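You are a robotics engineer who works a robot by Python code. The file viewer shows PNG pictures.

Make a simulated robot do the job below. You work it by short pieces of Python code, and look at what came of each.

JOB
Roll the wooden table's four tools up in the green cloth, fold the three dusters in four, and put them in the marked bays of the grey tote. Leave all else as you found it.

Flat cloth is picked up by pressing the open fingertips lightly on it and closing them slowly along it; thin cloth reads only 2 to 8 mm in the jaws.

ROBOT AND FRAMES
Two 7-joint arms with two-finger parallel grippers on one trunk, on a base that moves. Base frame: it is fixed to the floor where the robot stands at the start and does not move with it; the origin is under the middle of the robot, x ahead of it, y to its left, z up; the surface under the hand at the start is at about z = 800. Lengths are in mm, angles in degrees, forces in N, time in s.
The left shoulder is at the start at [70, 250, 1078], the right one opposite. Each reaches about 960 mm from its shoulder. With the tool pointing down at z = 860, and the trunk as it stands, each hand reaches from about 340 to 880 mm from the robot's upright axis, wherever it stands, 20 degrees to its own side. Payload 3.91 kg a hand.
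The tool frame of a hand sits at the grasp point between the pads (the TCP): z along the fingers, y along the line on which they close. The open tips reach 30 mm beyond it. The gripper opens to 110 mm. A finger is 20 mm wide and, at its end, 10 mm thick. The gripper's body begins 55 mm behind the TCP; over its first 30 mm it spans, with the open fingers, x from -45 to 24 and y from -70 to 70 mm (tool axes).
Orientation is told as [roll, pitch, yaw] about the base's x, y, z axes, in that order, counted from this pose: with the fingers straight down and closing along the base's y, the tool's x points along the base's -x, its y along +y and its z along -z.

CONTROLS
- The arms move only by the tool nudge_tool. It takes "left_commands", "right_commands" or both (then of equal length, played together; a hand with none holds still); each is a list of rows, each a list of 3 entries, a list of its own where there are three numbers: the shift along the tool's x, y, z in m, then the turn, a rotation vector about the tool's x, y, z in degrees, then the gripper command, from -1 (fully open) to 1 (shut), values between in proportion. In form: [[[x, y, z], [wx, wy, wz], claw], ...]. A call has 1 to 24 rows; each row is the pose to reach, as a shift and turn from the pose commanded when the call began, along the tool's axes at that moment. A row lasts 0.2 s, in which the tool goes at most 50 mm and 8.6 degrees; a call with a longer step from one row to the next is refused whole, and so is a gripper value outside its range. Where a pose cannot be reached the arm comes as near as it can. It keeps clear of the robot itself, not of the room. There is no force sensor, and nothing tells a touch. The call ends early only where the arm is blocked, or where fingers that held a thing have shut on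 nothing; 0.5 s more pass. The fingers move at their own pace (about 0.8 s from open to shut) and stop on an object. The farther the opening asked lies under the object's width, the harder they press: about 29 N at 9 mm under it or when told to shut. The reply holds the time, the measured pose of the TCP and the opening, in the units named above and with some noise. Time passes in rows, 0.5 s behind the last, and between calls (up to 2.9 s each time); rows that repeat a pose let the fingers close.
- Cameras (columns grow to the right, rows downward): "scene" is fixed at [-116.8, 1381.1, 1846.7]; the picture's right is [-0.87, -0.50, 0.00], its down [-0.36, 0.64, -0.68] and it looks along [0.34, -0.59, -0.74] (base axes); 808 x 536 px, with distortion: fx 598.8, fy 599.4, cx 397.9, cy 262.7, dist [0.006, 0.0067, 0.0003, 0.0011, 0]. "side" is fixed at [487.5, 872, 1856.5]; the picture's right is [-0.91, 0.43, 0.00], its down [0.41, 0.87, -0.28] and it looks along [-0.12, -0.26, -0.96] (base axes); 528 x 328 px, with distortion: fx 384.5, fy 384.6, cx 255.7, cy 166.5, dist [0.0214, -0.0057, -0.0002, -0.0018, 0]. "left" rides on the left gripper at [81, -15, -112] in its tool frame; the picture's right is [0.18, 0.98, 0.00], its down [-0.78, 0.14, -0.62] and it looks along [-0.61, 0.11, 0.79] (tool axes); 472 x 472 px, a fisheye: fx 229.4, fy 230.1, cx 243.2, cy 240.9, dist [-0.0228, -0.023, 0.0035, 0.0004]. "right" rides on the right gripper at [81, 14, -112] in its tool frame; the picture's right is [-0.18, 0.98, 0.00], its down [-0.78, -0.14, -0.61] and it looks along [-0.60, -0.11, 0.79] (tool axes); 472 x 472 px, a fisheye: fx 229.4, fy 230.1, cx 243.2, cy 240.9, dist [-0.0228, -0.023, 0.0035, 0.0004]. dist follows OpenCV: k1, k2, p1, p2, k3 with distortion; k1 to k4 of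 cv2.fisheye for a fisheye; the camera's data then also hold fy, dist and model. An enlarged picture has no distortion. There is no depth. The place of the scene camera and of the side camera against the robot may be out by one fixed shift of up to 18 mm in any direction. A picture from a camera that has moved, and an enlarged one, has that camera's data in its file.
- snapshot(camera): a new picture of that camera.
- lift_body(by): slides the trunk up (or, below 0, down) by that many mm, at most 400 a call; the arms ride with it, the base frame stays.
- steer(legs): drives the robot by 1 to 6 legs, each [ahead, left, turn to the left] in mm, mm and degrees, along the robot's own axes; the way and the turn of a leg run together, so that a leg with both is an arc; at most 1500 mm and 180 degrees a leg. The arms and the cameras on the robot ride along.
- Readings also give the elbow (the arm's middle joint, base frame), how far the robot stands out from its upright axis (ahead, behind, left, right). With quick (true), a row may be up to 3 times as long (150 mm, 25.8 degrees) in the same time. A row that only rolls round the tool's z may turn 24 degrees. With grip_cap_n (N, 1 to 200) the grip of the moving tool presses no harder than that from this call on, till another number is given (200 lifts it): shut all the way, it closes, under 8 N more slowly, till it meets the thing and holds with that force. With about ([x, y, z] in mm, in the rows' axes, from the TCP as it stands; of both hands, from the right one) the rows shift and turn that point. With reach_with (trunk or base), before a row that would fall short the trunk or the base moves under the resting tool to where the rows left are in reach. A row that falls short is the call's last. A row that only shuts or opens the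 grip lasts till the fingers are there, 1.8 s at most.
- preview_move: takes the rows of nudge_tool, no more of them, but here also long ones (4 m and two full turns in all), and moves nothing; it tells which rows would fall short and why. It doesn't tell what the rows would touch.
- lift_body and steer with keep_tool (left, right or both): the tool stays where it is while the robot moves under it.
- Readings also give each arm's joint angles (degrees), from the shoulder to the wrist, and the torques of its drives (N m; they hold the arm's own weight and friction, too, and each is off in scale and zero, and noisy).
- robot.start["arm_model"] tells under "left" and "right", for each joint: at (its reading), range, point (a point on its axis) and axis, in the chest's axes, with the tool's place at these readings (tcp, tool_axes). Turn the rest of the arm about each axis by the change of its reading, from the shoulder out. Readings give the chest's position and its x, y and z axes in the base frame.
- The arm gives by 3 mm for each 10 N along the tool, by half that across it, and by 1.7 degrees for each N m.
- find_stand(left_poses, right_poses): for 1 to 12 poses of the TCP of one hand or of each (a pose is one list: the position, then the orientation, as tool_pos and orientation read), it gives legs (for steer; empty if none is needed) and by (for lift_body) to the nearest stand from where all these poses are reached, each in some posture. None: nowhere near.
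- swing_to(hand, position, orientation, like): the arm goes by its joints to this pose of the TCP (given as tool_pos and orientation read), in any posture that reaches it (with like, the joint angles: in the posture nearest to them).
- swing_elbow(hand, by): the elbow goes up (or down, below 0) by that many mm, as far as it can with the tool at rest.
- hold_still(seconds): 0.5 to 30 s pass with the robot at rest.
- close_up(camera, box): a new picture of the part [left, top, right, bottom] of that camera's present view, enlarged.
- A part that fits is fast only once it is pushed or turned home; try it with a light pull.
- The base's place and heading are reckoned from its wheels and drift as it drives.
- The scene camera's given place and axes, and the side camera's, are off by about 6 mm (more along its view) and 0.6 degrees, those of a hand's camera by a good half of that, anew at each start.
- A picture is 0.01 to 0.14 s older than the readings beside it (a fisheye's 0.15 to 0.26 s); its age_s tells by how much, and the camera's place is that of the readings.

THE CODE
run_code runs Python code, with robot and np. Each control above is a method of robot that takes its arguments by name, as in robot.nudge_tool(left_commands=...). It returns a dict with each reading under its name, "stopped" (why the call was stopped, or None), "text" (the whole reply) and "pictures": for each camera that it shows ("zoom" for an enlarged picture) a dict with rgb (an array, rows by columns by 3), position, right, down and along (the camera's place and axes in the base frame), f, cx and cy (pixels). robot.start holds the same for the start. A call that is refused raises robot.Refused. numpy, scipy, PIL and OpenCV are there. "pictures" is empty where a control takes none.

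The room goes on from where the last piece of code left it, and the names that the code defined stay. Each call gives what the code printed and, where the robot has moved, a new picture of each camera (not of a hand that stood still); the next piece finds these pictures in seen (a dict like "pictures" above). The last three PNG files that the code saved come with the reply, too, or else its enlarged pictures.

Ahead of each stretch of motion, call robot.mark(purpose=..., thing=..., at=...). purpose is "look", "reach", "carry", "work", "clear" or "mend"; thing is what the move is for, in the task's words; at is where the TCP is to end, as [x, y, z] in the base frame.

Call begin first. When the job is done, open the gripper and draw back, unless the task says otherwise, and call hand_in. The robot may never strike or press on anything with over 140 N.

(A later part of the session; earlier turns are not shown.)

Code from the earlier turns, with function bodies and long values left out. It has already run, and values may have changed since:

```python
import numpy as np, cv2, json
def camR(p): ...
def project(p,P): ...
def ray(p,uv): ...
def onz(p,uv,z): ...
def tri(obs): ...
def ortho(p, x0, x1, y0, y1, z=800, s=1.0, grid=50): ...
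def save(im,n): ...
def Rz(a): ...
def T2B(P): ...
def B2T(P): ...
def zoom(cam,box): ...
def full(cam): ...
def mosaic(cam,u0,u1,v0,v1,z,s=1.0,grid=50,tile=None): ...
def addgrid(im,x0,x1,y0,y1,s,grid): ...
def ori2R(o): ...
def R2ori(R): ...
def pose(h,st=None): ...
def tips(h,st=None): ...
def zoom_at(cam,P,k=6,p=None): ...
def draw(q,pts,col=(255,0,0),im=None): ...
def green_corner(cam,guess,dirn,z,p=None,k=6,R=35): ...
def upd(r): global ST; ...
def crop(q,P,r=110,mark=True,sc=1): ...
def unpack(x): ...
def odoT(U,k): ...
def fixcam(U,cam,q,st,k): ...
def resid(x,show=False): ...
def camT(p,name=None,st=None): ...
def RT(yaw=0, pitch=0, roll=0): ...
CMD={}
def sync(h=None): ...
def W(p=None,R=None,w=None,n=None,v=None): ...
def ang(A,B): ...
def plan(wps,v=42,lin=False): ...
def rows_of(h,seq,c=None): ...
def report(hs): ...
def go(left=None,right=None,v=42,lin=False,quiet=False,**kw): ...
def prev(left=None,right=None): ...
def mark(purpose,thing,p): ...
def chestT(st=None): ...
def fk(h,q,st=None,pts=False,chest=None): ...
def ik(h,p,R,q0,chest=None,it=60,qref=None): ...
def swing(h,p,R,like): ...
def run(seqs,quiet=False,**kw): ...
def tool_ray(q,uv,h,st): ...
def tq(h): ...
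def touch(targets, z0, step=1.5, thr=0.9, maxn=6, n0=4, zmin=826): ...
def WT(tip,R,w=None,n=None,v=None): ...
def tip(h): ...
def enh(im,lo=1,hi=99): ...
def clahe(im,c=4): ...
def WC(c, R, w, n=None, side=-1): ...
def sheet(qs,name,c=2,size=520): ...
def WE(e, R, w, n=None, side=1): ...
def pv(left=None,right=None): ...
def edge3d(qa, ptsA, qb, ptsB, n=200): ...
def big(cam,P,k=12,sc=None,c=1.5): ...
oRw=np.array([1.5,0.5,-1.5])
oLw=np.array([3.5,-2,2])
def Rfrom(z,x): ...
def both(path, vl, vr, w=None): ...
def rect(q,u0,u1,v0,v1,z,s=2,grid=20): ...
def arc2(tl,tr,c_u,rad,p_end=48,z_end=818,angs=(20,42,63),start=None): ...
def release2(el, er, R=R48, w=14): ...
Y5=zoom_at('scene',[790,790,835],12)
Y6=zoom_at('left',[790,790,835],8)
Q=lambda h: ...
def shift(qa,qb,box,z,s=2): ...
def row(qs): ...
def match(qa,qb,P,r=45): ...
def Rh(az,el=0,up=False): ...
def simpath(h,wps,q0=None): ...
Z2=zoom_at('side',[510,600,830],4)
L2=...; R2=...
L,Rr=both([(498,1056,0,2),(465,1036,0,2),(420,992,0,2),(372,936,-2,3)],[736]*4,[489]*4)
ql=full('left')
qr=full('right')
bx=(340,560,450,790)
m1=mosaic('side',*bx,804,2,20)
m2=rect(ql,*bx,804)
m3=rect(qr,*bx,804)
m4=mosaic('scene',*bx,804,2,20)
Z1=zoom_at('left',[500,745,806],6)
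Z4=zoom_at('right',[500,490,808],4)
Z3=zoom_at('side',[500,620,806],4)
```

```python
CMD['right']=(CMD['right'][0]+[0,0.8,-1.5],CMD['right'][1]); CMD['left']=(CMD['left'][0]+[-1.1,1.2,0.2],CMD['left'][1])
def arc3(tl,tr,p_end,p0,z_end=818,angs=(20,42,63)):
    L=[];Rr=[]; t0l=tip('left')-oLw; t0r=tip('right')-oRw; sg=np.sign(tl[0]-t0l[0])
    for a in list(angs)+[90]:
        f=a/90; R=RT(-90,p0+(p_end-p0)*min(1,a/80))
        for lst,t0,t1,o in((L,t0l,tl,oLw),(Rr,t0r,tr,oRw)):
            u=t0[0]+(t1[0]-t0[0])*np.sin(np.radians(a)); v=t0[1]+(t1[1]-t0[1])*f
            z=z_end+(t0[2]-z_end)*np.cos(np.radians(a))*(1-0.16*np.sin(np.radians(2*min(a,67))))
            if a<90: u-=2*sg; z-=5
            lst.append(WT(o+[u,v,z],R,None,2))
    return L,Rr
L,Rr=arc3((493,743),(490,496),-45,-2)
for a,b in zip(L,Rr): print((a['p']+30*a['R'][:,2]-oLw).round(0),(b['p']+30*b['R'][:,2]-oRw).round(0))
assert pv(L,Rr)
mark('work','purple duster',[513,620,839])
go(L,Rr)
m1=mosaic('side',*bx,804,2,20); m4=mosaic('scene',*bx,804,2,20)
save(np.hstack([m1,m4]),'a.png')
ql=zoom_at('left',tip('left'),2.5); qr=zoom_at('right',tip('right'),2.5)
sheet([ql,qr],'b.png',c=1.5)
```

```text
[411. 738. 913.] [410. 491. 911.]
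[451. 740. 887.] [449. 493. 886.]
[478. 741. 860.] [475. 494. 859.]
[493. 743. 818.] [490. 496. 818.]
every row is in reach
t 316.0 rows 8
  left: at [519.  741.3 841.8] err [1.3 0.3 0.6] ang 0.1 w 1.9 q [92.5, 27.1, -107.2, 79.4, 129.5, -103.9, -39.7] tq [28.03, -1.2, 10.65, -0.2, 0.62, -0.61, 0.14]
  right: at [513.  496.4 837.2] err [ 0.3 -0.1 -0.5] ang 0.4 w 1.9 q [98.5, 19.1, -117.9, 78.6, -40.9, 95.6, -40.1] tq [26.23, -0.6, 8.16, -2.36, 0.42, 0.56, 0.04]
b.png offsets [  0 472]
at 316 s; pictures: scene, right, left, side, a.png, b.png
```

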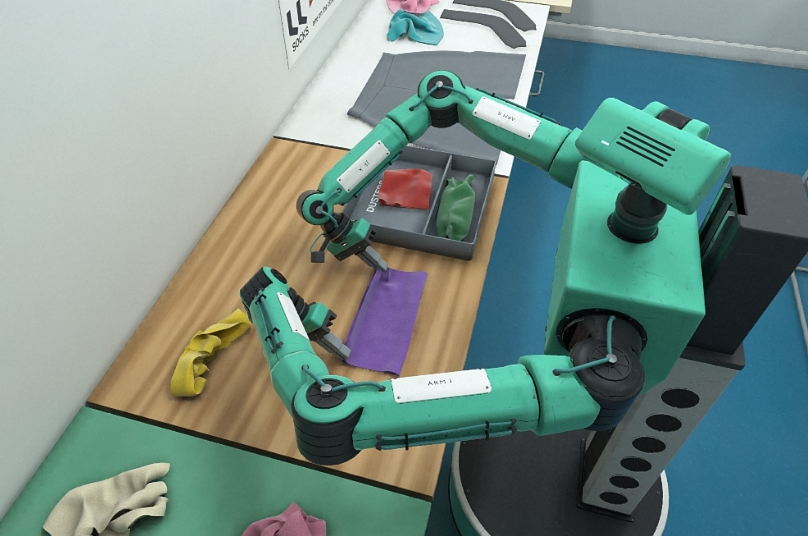

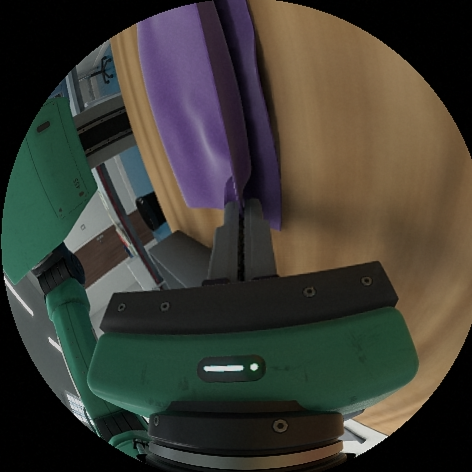

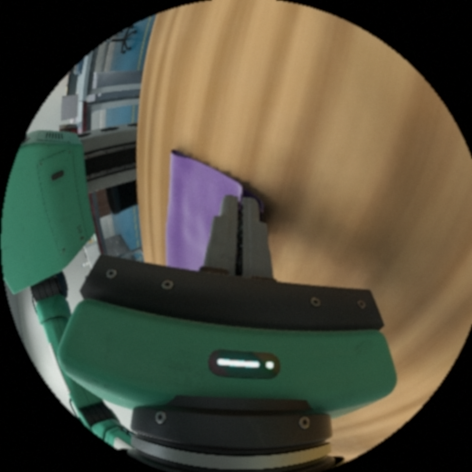

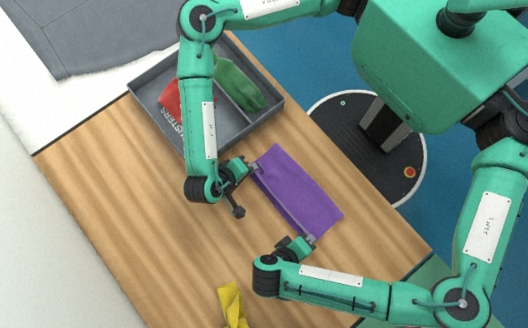

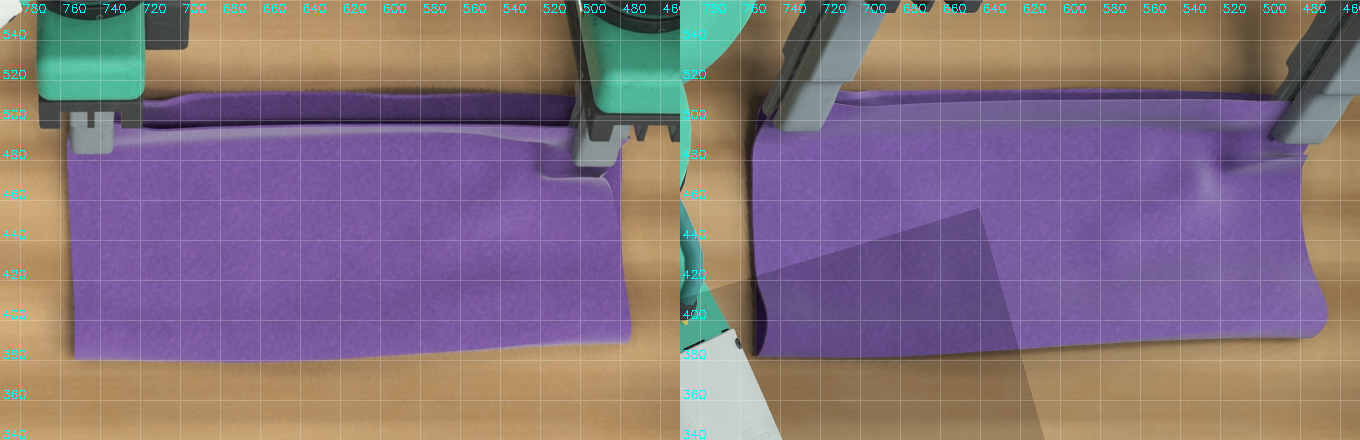

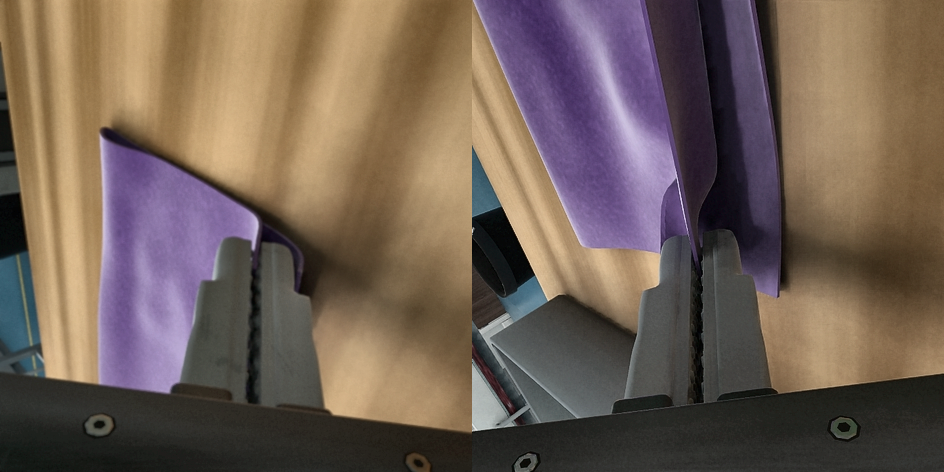

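```python
Rn=RT(-90,-45); print(Rn[:,1])
def release3(el,er,R,w=14):
    side=1 if R[2,1]<0 else -1; back=-np.sign(R[0,2]); out=[]
    for e,o in((el,oLw),(er,oRw)):
        e=np.array(e,float)+o
        out.append([WE(e,R,0,1,side=side),WE(e,R,w,2,side=side),WE(e+[back*36,0,5],R,w,3,side=side)])
    return out
L,Rr=release3((492,743,814),(489,496,814.5),Rn)
assert pv(L,Rr)
mark('clear','purple duster',[548,620,845])
go(L,Rr)
m1=mosaic('side',*bx,804,2,20); m4=mosaic('scene',*bx,804,2,20)
save(np.hstack([m1,m4]),'a.png')
ql=zoom_at('left',tip('left')+[-25,0,-10],2.5); qr=zoom_at('right',tip('right')+[-25,0,-10],2.5)
sheet([ql,qr],'b.png',c=1.5)
```

```text
[ 0.71  0.   -0.71]
every row is in reach
t 318.3 rows 6
  left: at [548.5 740.4 847.4] err [ 0.7 -0.6  0.2] ang 0.2 w 14.1 q [92.2, 24.1, -106.9, 72.1, 129.3, -107.1, -43.1] tq [29.52, -0.18, 9.99, 0.55, 0.62, -0.5, 0.05]
  right: at [543.  496.9 844.1] err [ 0.3  0.4 -0.1] ang 0.3 w 13.7 q [97.5, 16.8, -117.0, 71.3, -41.2, 99.7, -42.9] tq [27.05, -0.3, 7.68, -1.89, 0.41, 0.54, 0.04]
b.png offsets [  0 472]
at 318 s; pictures: scene, right, left, side, a.png, b.png
```

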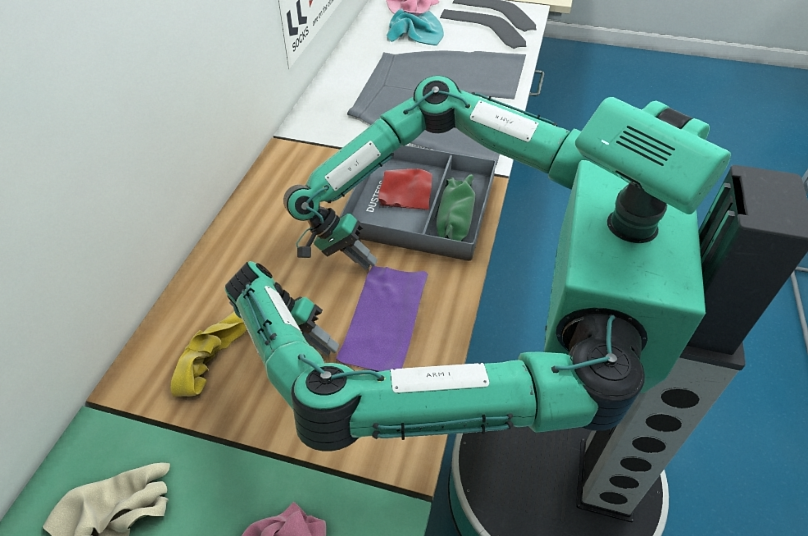

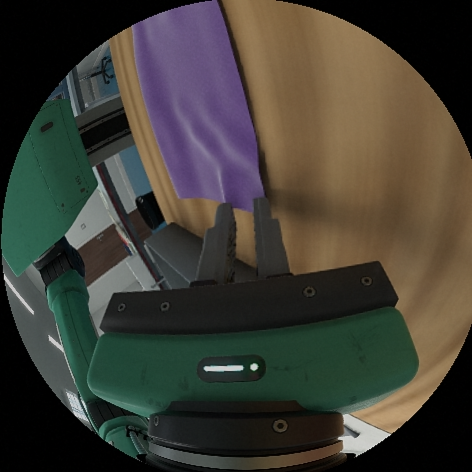

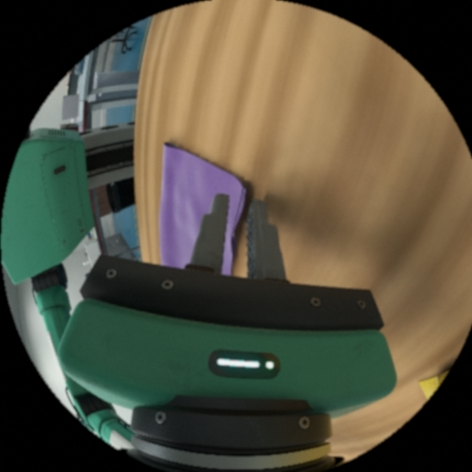

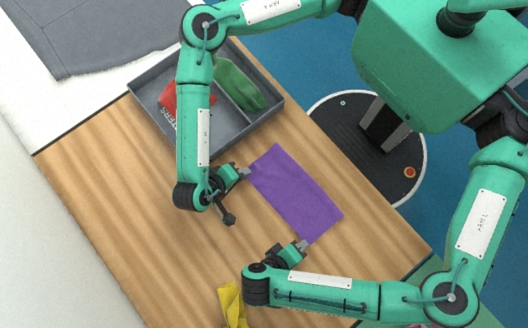

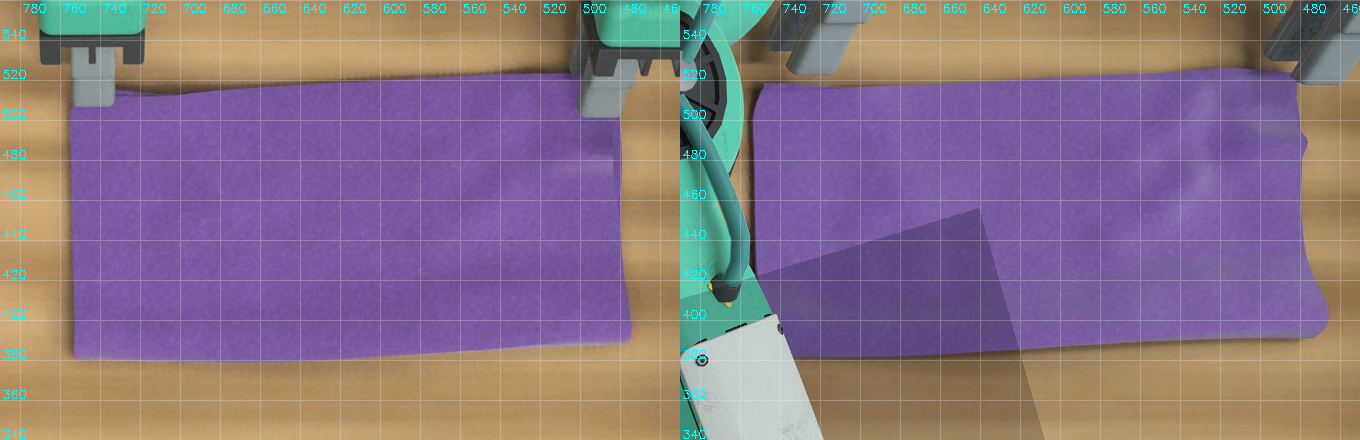

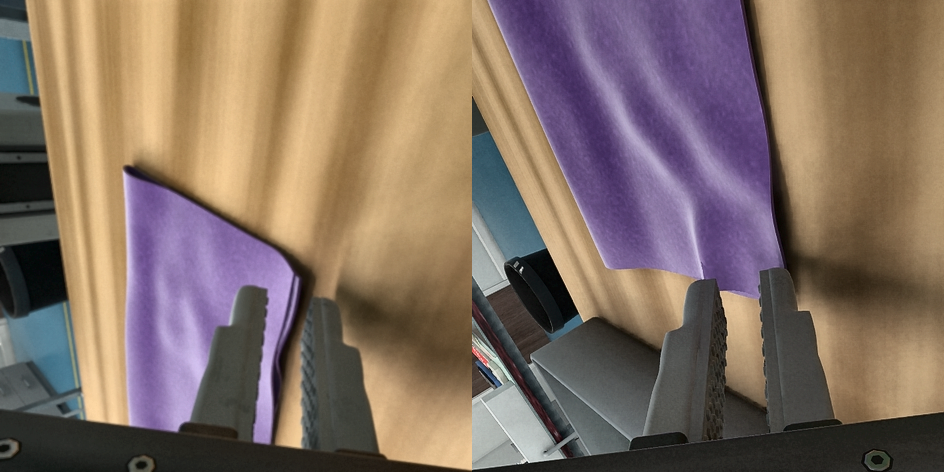

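```python
Rm=RT(1,0); Ry=RT(-90,0,-14)
Yb=np.array([798,828,845.]); gy=np.array([790,815.5,833.])
L=[WT(oLw+[560,752,872],RT(-90,-33),20,3),WT(oLw+[690,800,905],RT(-90,-12,-8),28,5),WT(oLw+gy-42*Ry[:,2],Ry,32,5)]
Rr=[WT(oRw+[528,510,862],RT(-74,-34),22,3),WT(oRw+[490,570,872],RT(-37,-16),36,5),WT(oRw+[451,617,835],Rm,46,5)]
assert pv(L,Rr)
mark('reach','purple duster',[451,617,832])
go(L,Rr)
m1=mosaic('right',*bx,805,2,20,tile=2.5); m2=mosaic('side',*bx,804,2,20)
save(np.hstack([m1,m2]),'a.png')
Y7=zoom_at('left',Yb+[-8,-8,0],3); Y8=zoom_at('scene',Yb,12)
sheet([Y7,Y8],'b.png',c=1.5)
```

```text
every row is in reach
t 322.1 rows 13
  left: at [793.9 830.7 905.4] err [ 0.4 -0.2  0.5] ang 0.1 w 31.1 q [94.7, 19.4, -98.7, 35.6, 111.6, -85.5, -75.3] tq [33.82, -1.69, 7.66, 0.15, 0.18, -0.09, 0.06]
  right: at [453.1 618.  862.9] err [ 0.6  0.5 -0.6] ang 0.3 w 45.6 q [104.2, 14.0, -106.7, 107.6, -81.0, 73.6, -90.0] tq [22.43, 0.74, 8.97, -1.92, -0.03, 0.04, 0.06]
b.png offsets [  0 472]
at 322 s; pictures: scene, right, left, side, a.png, b.png
```

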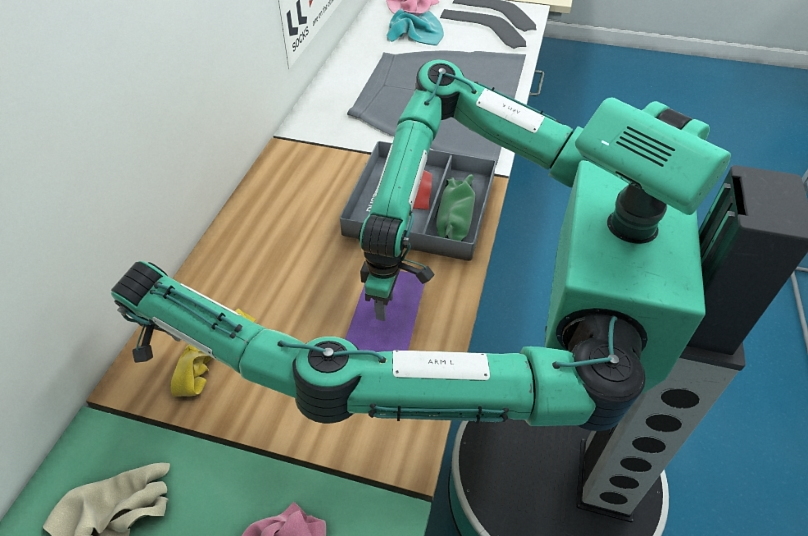

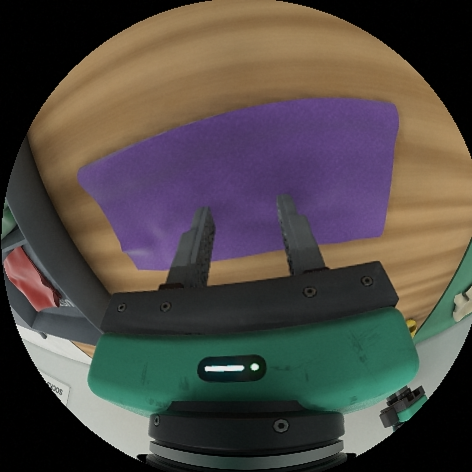

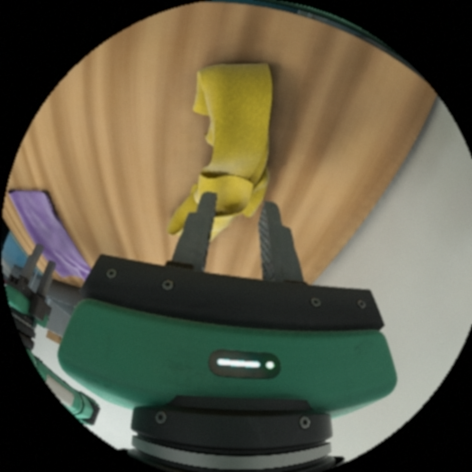

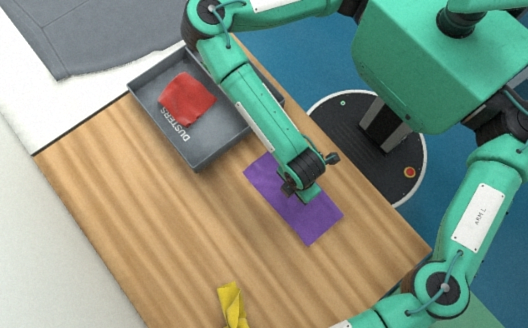

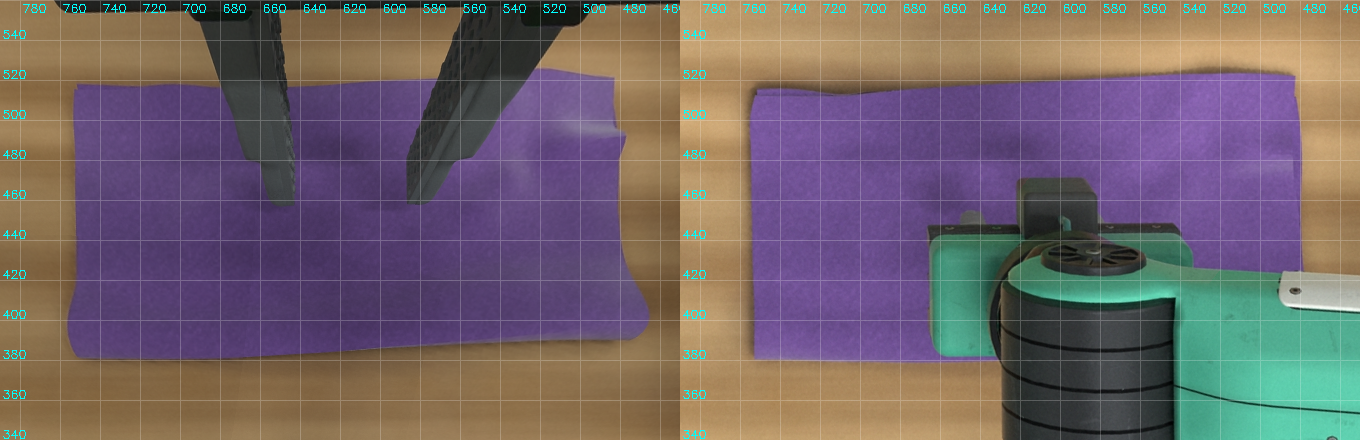

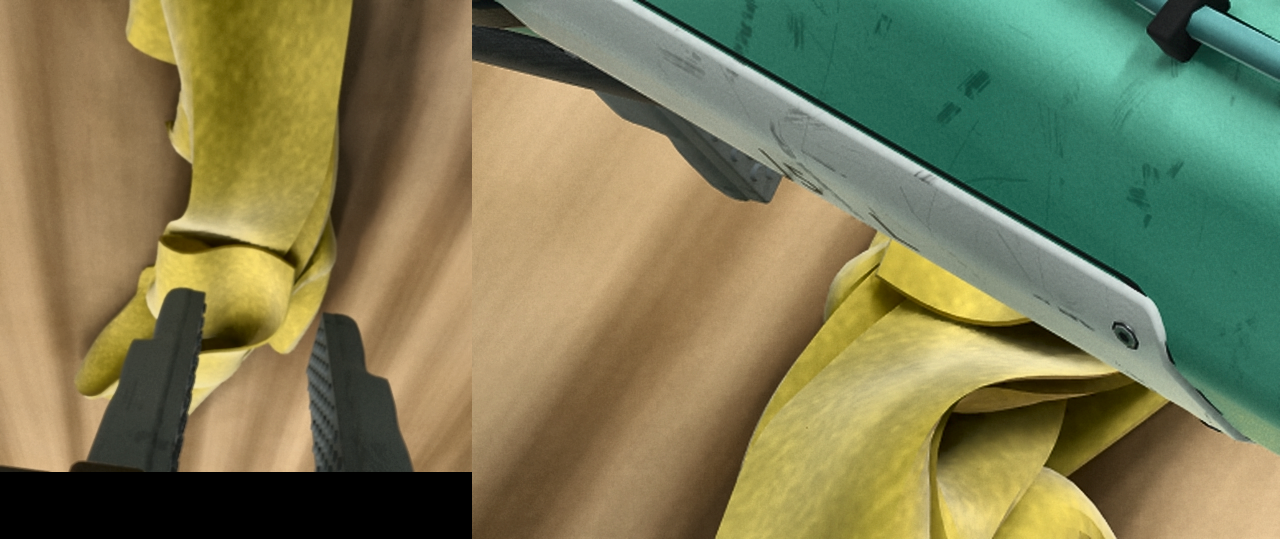

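```python
pc=np.array([451+1.5,616.5+0.5,827.5])
go(right=[W(pc+[0,0,12],Rm,46,1),W(pc,Rm,46,2),W(pc,Rm,46,1),W(pc,Rm,6,8),W(pc,Rm,0,1)],lin=True)
m1=mosaic('right',*bx,805,2,20,tile=2.5); m2=mosaic('side',*bx,804,2,20)
save(np.hstack([clahe(m1,2),clahe(m2,2)]),'a.png')
sheet([zoom_at('right',tip('right'),3),zoom_at('side',[515,617,815],8)],'b.png',c=1.5)
```

```text
t 329.8 rows 13
  right: at [453.2 618.2 832.2] err [0.7 1.2 4.7] ang 0.4 w 7.6 q [101.4, 13.6, -108.5, 107.2, -84.2, 71.7, -89.4] tq [16.62, -1.12, 3.94, -0.27, 0.08, 0.01, 0.04]
b.png offsets [  0 472]
at 330 s; pictures: scene, right, side, a.png, b.png
```

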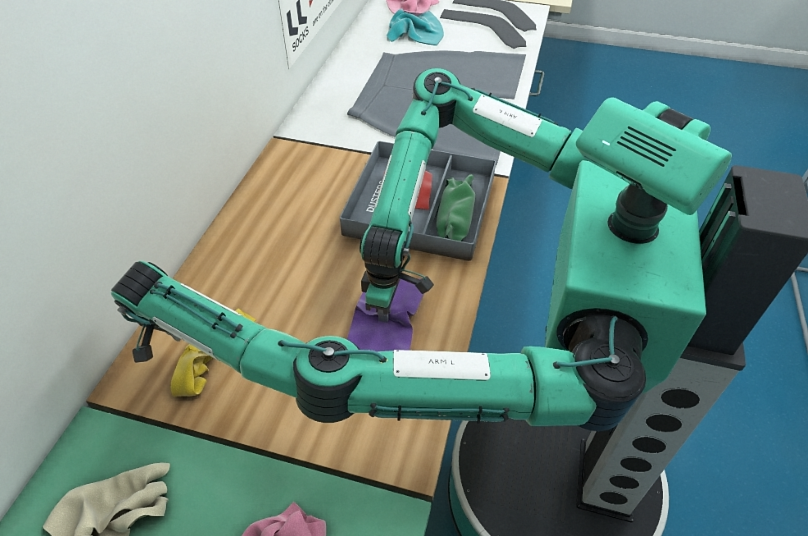

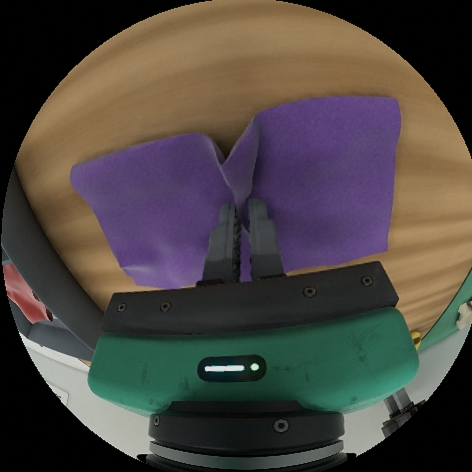

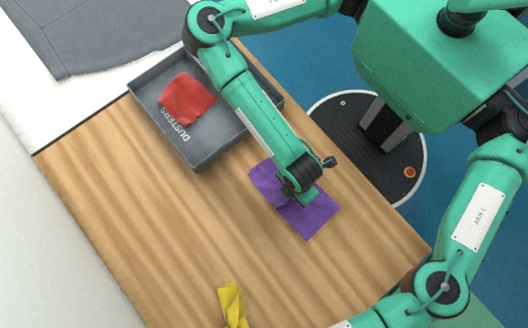

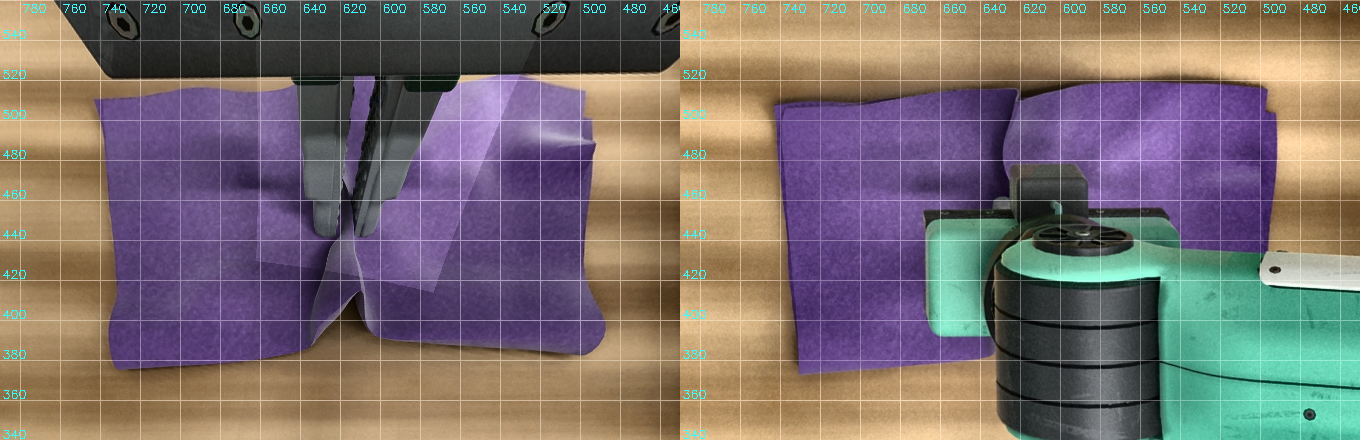

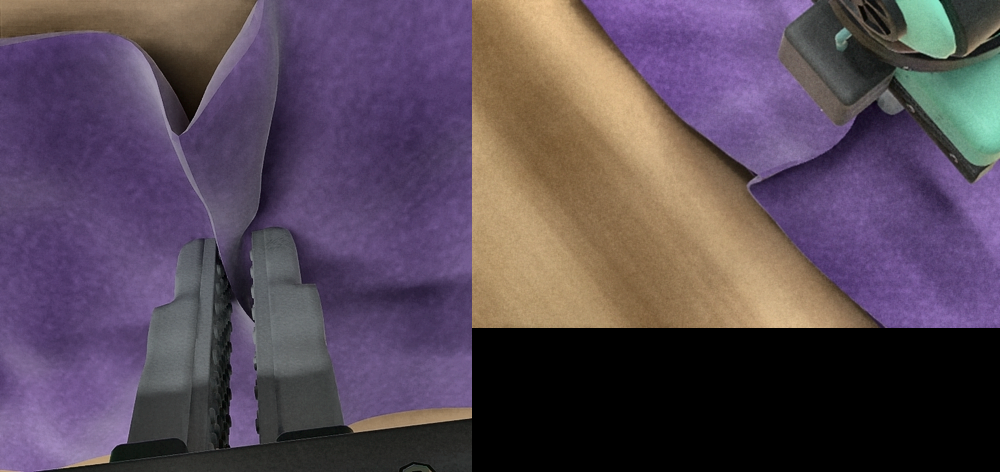

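```python
mark('work','purple duster',[490,590,982])
go(right=[W(pc+[0,0,24],Rm,0,2),W(pc+[8,-4,89],Rm,0,2),W([490,590,982],Rm,0,3)])
t=tip('right')+[0,0,-50]
sheet([zoom_at('right',t,1.8),zoom_at('side',t,4)],'a.png',c=1.5)
sheet([zoom_at('scene',t,5)],'b.png',c=1.5)
```

```text
t 331.8 rows 7
  right: at [490.3 590.2 981.7] err [ 0.3  0.2 -0.3] ang 0.2 w 2.7 q [112.4, 18.9, -99.8, 102.2, -70.1, 83.5, -100.0] tq [22.66, -0.24, 8.97, -3.18, -0.12, 0.05, 0.08]
a.png offsets [  0 472]
b.png offsets [0]
at 333 s; pictures: scene, right, side, a.png, b.png
```

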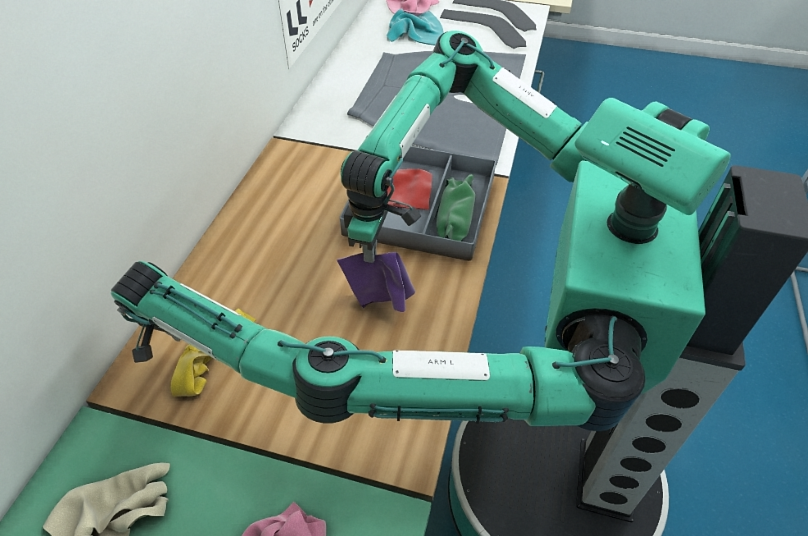

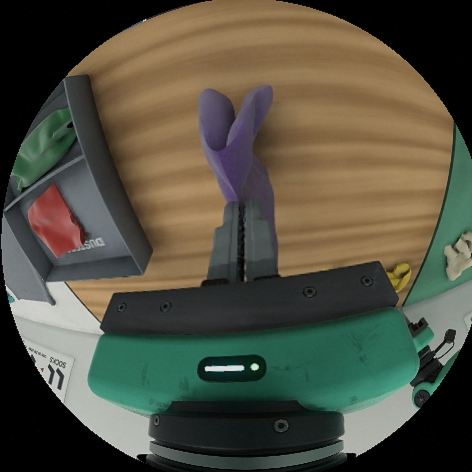

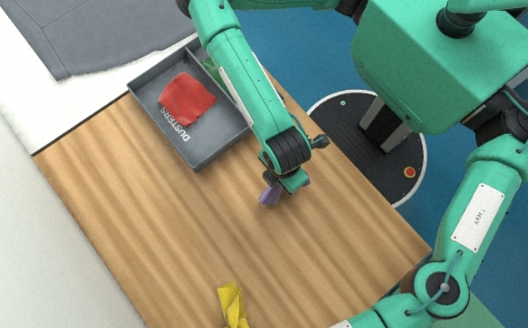

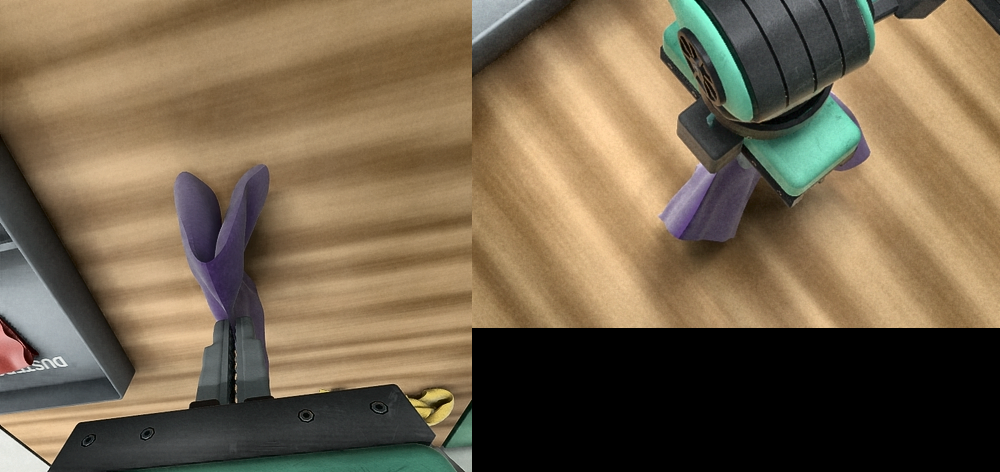

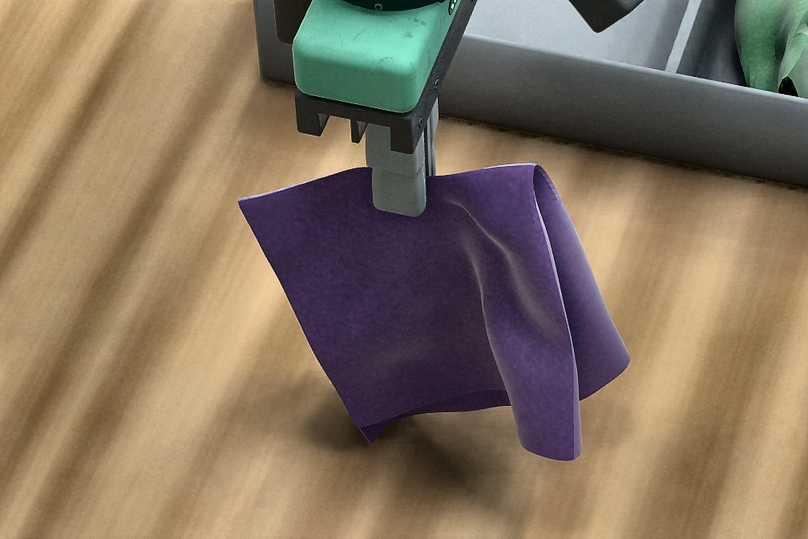

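```python
ub=529
Rr=[WT(oRw+[518,500,948],RT(0,0,2),0),WT(oRw+[ub,420,936],RT(0,0,8),0,3),WT(oRw+[ub,360,912],RT(0,0,15),0,2),WT(oRw+[ub,305,875],RT(0,0,22),0,2),WT(oRw+[ub,272,842],RT(0,0,25),0,3)]
assert pv(right=Rr)
mark('carry','purple duster',[ub,255,858])
go(right=Rr)
m2=mosaic('side',410,650,70,430,812,2,20); m4=mosaic('scene',410,650,70,430,812,2,20)
save(np.hstack([clahe(m2,1.5),clahe(m4,1.5)]),'a.png')
sheet([zoom_at('right',tip('right')+[0,50,-10],1.8)],'b.png',c=1.5)
```

```text
every row is in reach
t 337.0 rows 13
  right: at [530.2 259.8 867.9] err [-0.3 -0.1  0.2] ang 0.3 w 2.7 q [97.5, 67.8, -102.6, 104.8, -68.1, 69.5, -147.7] tq [17.1, -2.98, 9.71, -0.11, 0.27, -0.04, 0.08]
b.png offsets [0]
at 337 s; pictures: scene, right, side, a.png, b.png
```

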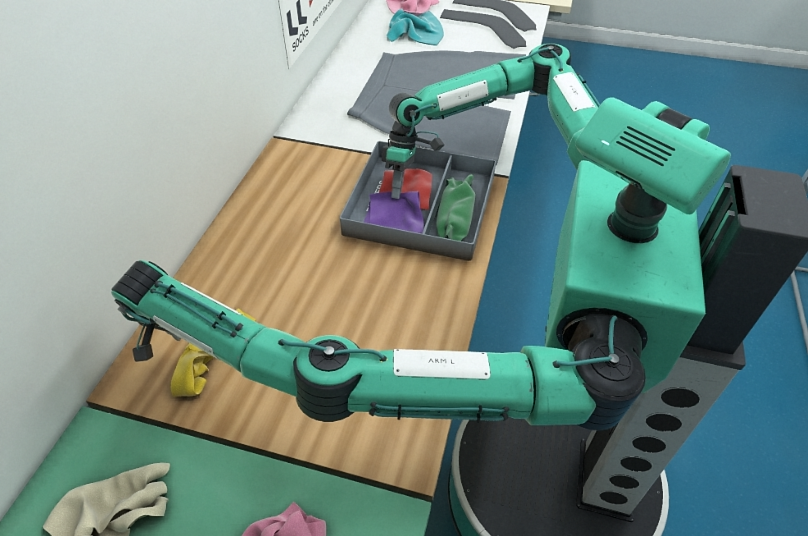

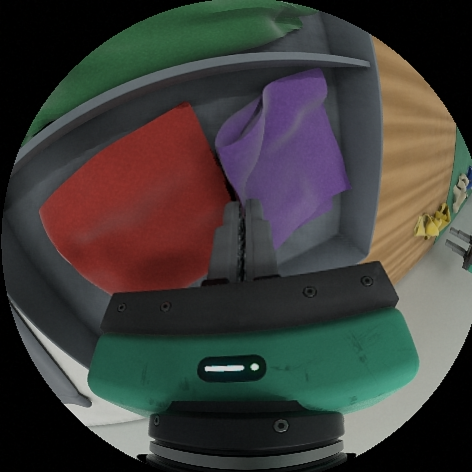

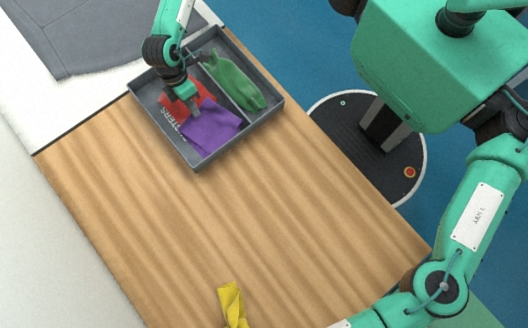

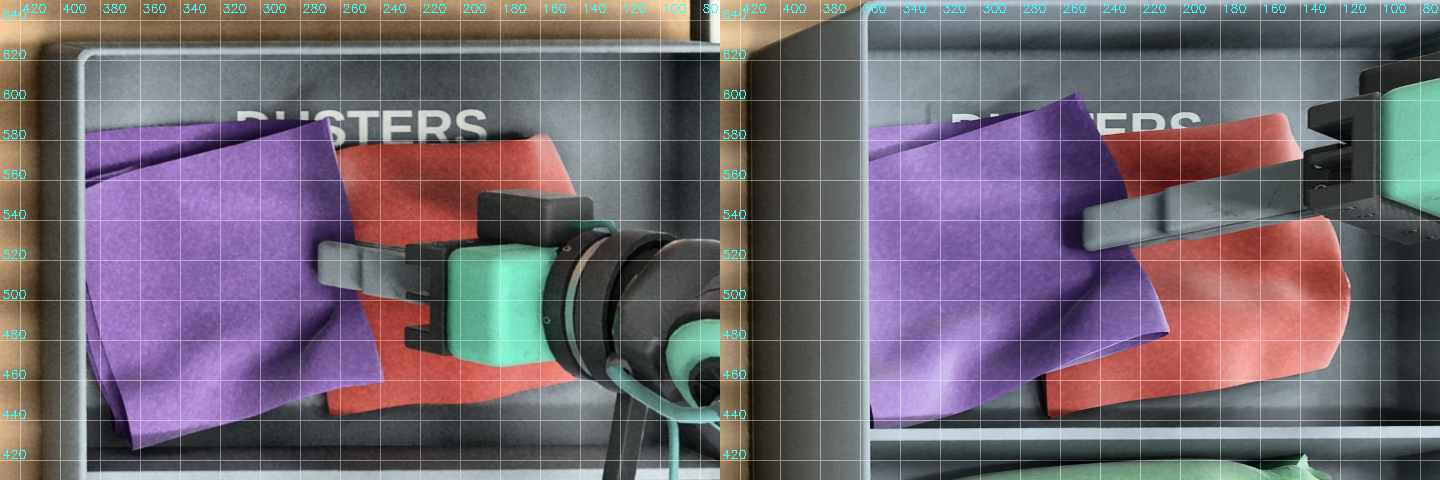

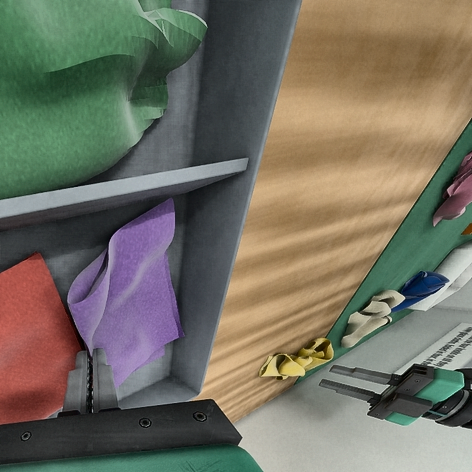

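```python
Rl=RT(0,0,25)
e=oRw+[ub+6,262,829]
go(right=[WE(e,Rl,0,2,side=1)],quiet=True)
mark('clear','purple duster',[ub+8,235,935])
go(right=[WE(e,Rl,15,2,side=1),WE(e+[0,-10,14],Rl,16,1,side=1),WT(oRw+[ub+10,238,915],RT(0,0,18),22,3)])
m2=mosaic('side',410,650,70,430,812,2,20); m4=mosaic('right',410,650,70,430,812,2,20,tile=2)
save(np.hstack([clahe(m2,1.5),clahe(m4,1.5)]),'a.png')
sheet([zoom_at('right',[520,330,815],2),zoom_at('scene',[520,290,815],7)],'b.png',c=1.5)
```

```text
t 339.5 rows 6
  right: at [539.2 229.7 942.8] err [-1.3  0.5  0.8] ang 0.2 w 21.6 q [105.7, 67.2, -100.8, 102.0, -68.7, 81.9, -145.8] tq [16.91, -5.23, 9.44, -1.2, 0.12, -0.2, -0.01]
b.png offsets [  0 472]
at 339 s; pictures: scene, right, side, a.png, b.png
```

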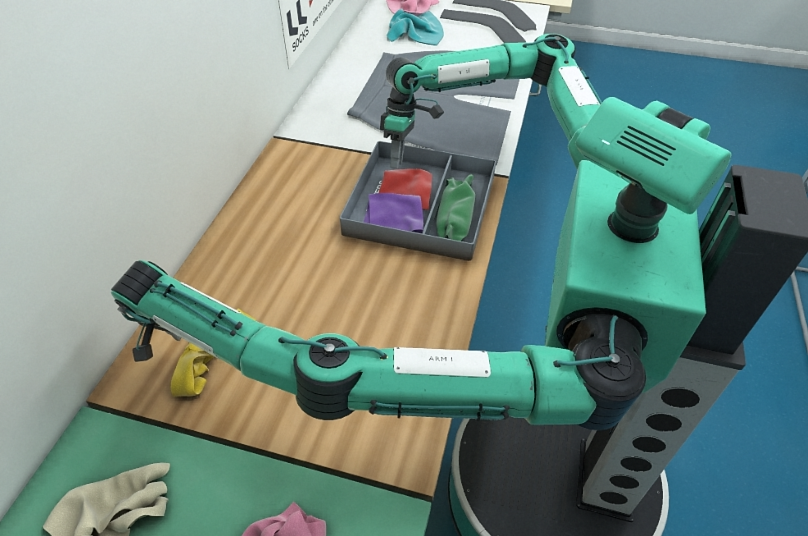

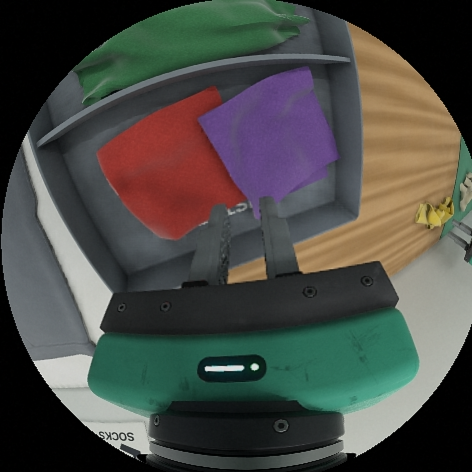

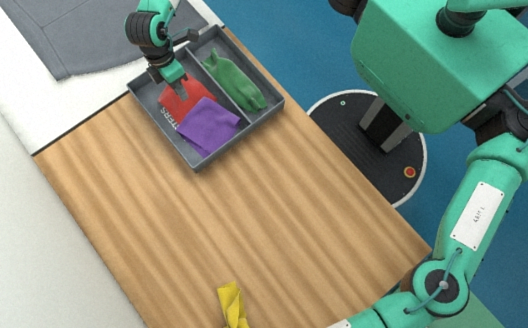

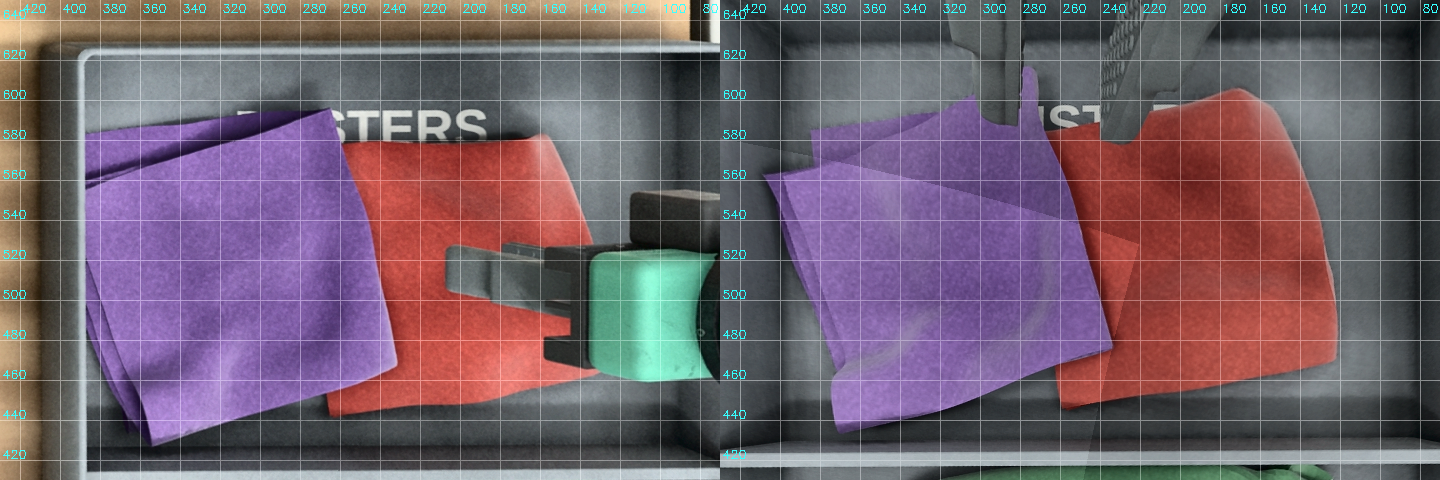

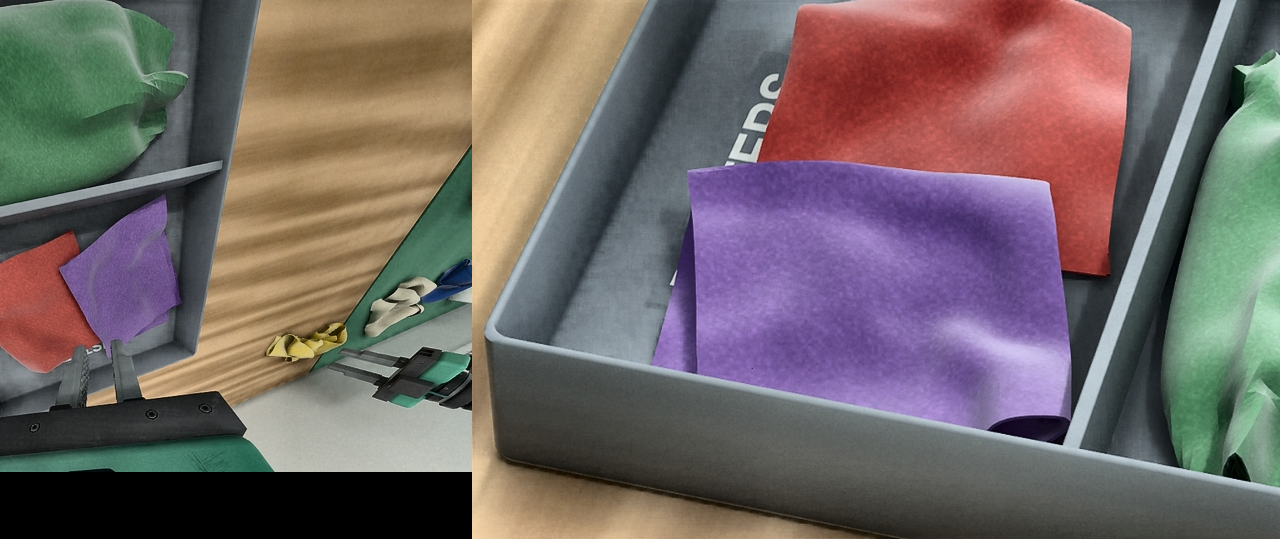

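```python
Y7=zoom_at('left',Yb+[-5,-6,0],6)
save(cv2.resize(clahe(Y7['rgb'],2),None,fx=1.8,fy=1.8,interpolation=cv2.INTER_CUBIC),'a.png')
print(project(Y7,Yb)*1.8)
save(cv2.resize(clahe(Y5['rgb'],2),None,fx=1.5,fy=1.5,interpolation=cv2.INTER_CUBIC),'b.png')
```

```text
[509.04 406.06]
at 339 s; pictures: a.png, b.png
```

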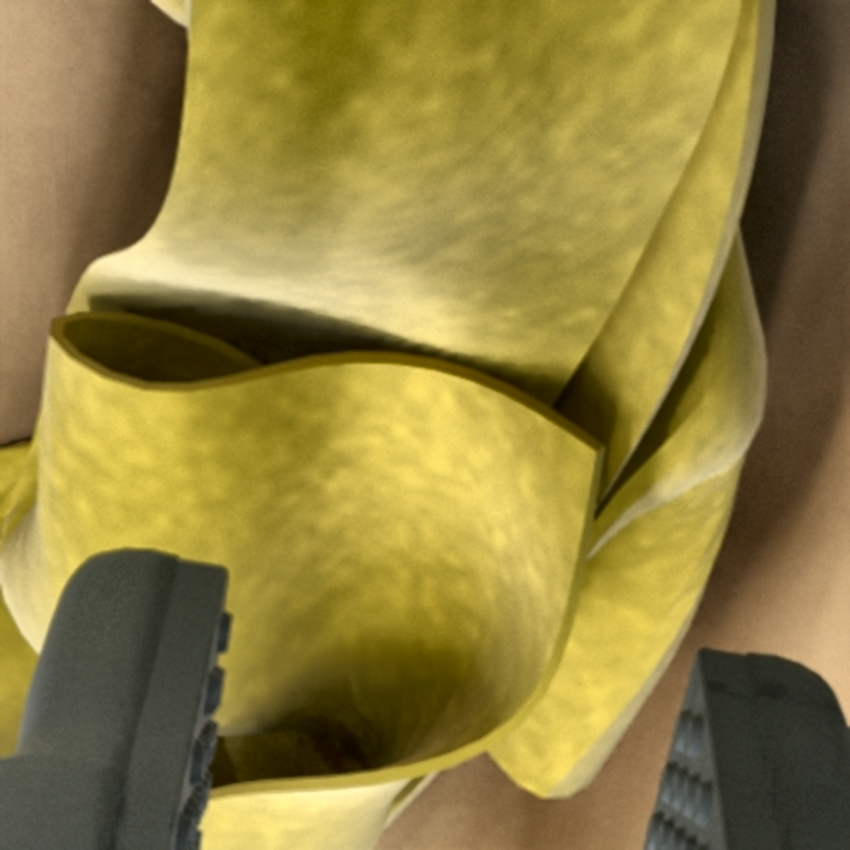

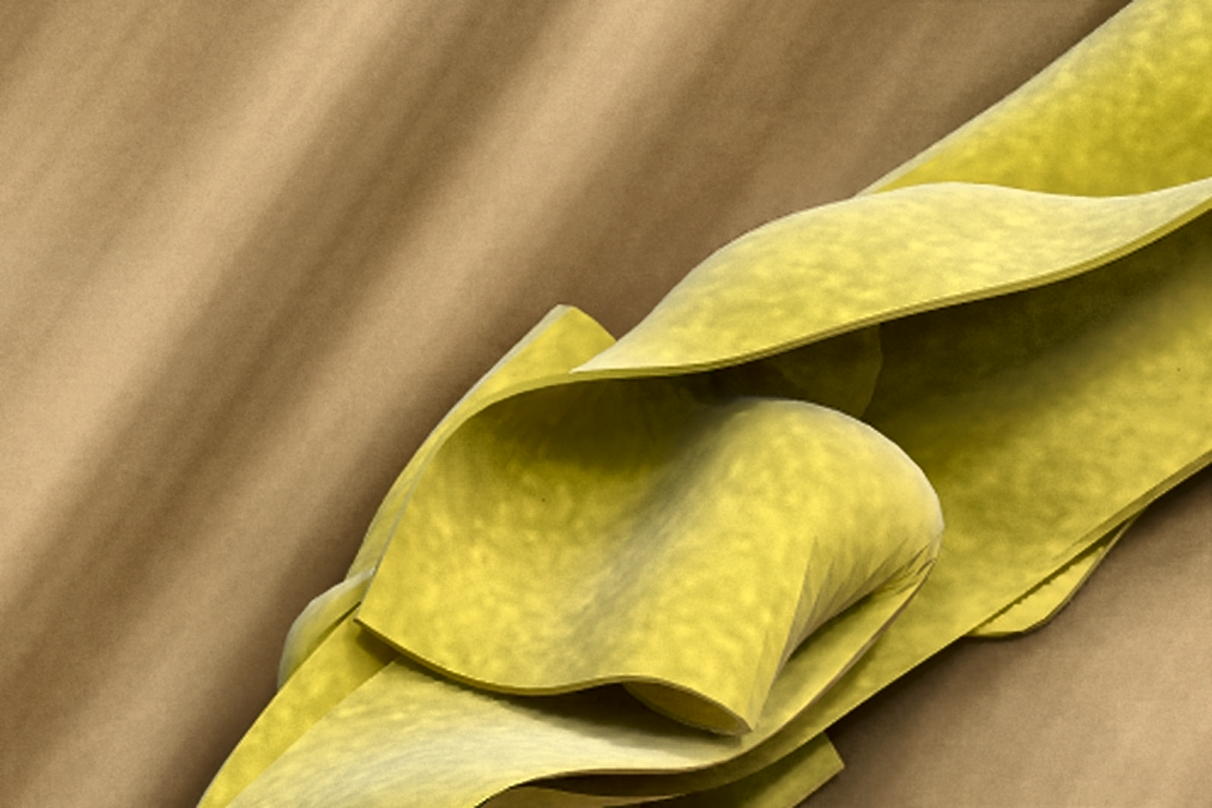

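```python
a=lambda x,y:(x/1.8,y/1.8); b=lambda x,y:(x/1.5,y/1.5)
print('corner',tri([(Y7,a(603,447)),(Y5,b(356,621))]), tri([(Y7,a(603,447)),(Y6,(1119-808,161))]), tri([(Y7,a(603,447)),(Y6,(1119-808,161)),(Y5,b(356,621))]))
print('fold B',tri([(Y7,a(52,322)),(Y5,b(750,733))]), tri([(Y7,a(52,322)),(Y6,(998-808,158))]))
print('outer tip',tri([(Y7,a(550,797)),(Y5,b(562,305))]))
print('band/flap',tri([(Y7,a(556,408)),(Y5,b(398,655))]))
for z in (840,845,850): print(z,onz(Y7,a(603,447),z))
eA=[a(*p) for p in [(603,447),(595,520),(575,620),(545,690),(490,745),(400,772),(300,785)]]
eB=[b(*p) for p in [(356,621),(385,560),(420,480),(470,420),(520,390),(600,372),(700,368),(800,342)]]
print(edge3d(Y7,eA,Y5,eB).round(0))
eA=[a(*p) for p in [(603,447),(520,398),(440,365),(360,357),(270,370),(170,385),(90,360)]]
eB=[b(*p) for p in [(356,621),(400,652),(460,680),(530,690),(600,682),(660,678),(710,697),(750,733)]]
print(edge3d(Y7,eA,Y5,eB).round(0))
print(tips('left')-oLw)
T=project(Y7,tips('left')-oLw)*1.8; print(T.round(0))
```

```text
corner (array([806.56, 820.11, 833.69]), [2.2969603757413175, 2.2969603757413943]) (array([806.06, 824.77, 840.41]), [1.9414421315374932, 1.941442131537531]) (array([804.42, 824.99, 839.98]), [3.059694355060323, 1.5937186897530582, 2.6908961983097615])
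fold B (array([759.95, 817.88, 826.96]), [2.234781937827108, 2.234781937826904]) (array([760.91, 821.42, 832.36]), [1.911863331735353, 1.911863331735146])
outer tip (array([811.24, 769.55, 825.14]), [2.3492457111525007, 2.349245711152629])
band/flap (array([802.47, 820.14, 829.11]), [2.562105818838969, 2.56210581883906])
840 [806.59 822.08 840.  ]
845 [805.87 825.78 845.  ]
850 [805.15 829.48 850.  ]
[[808. 814. 830.]
 [809. 807. 830.]
 [810. 794. 828.]
 [809. 783. 825.]
 [802. 789. 839.]
 [794. 797. 853.]
 [786. 805. 865.]]
[[807. 820. 834.]
 [799. 828. 844.]
 [792. 831. 846.]
 [786. 835. 853.]
 [780. 842. 864.]
 [775. 847. 876.]
 [770. 849. 876.]]
[[774.66 814.66 877.32]
 [774.66 834.09 872.55]
 [764.66 814.66 877.31]
 [764.66 834.08 872.54]
 [805.76 814.68 877.38]
 [805.76 834.1  872.61]
 [815.76 814.68 877.39]
 [815.76 834.1  872.62]]
[[136. 778.]
 [162. 523.]
 [ -4. 755.]
 [ 10. 497.]
 [562. 845.]
 [621. 601.]
 [695. 866.]
 [764. 626.]]
at 339 s; pictures: none, as the robot has not moved
```

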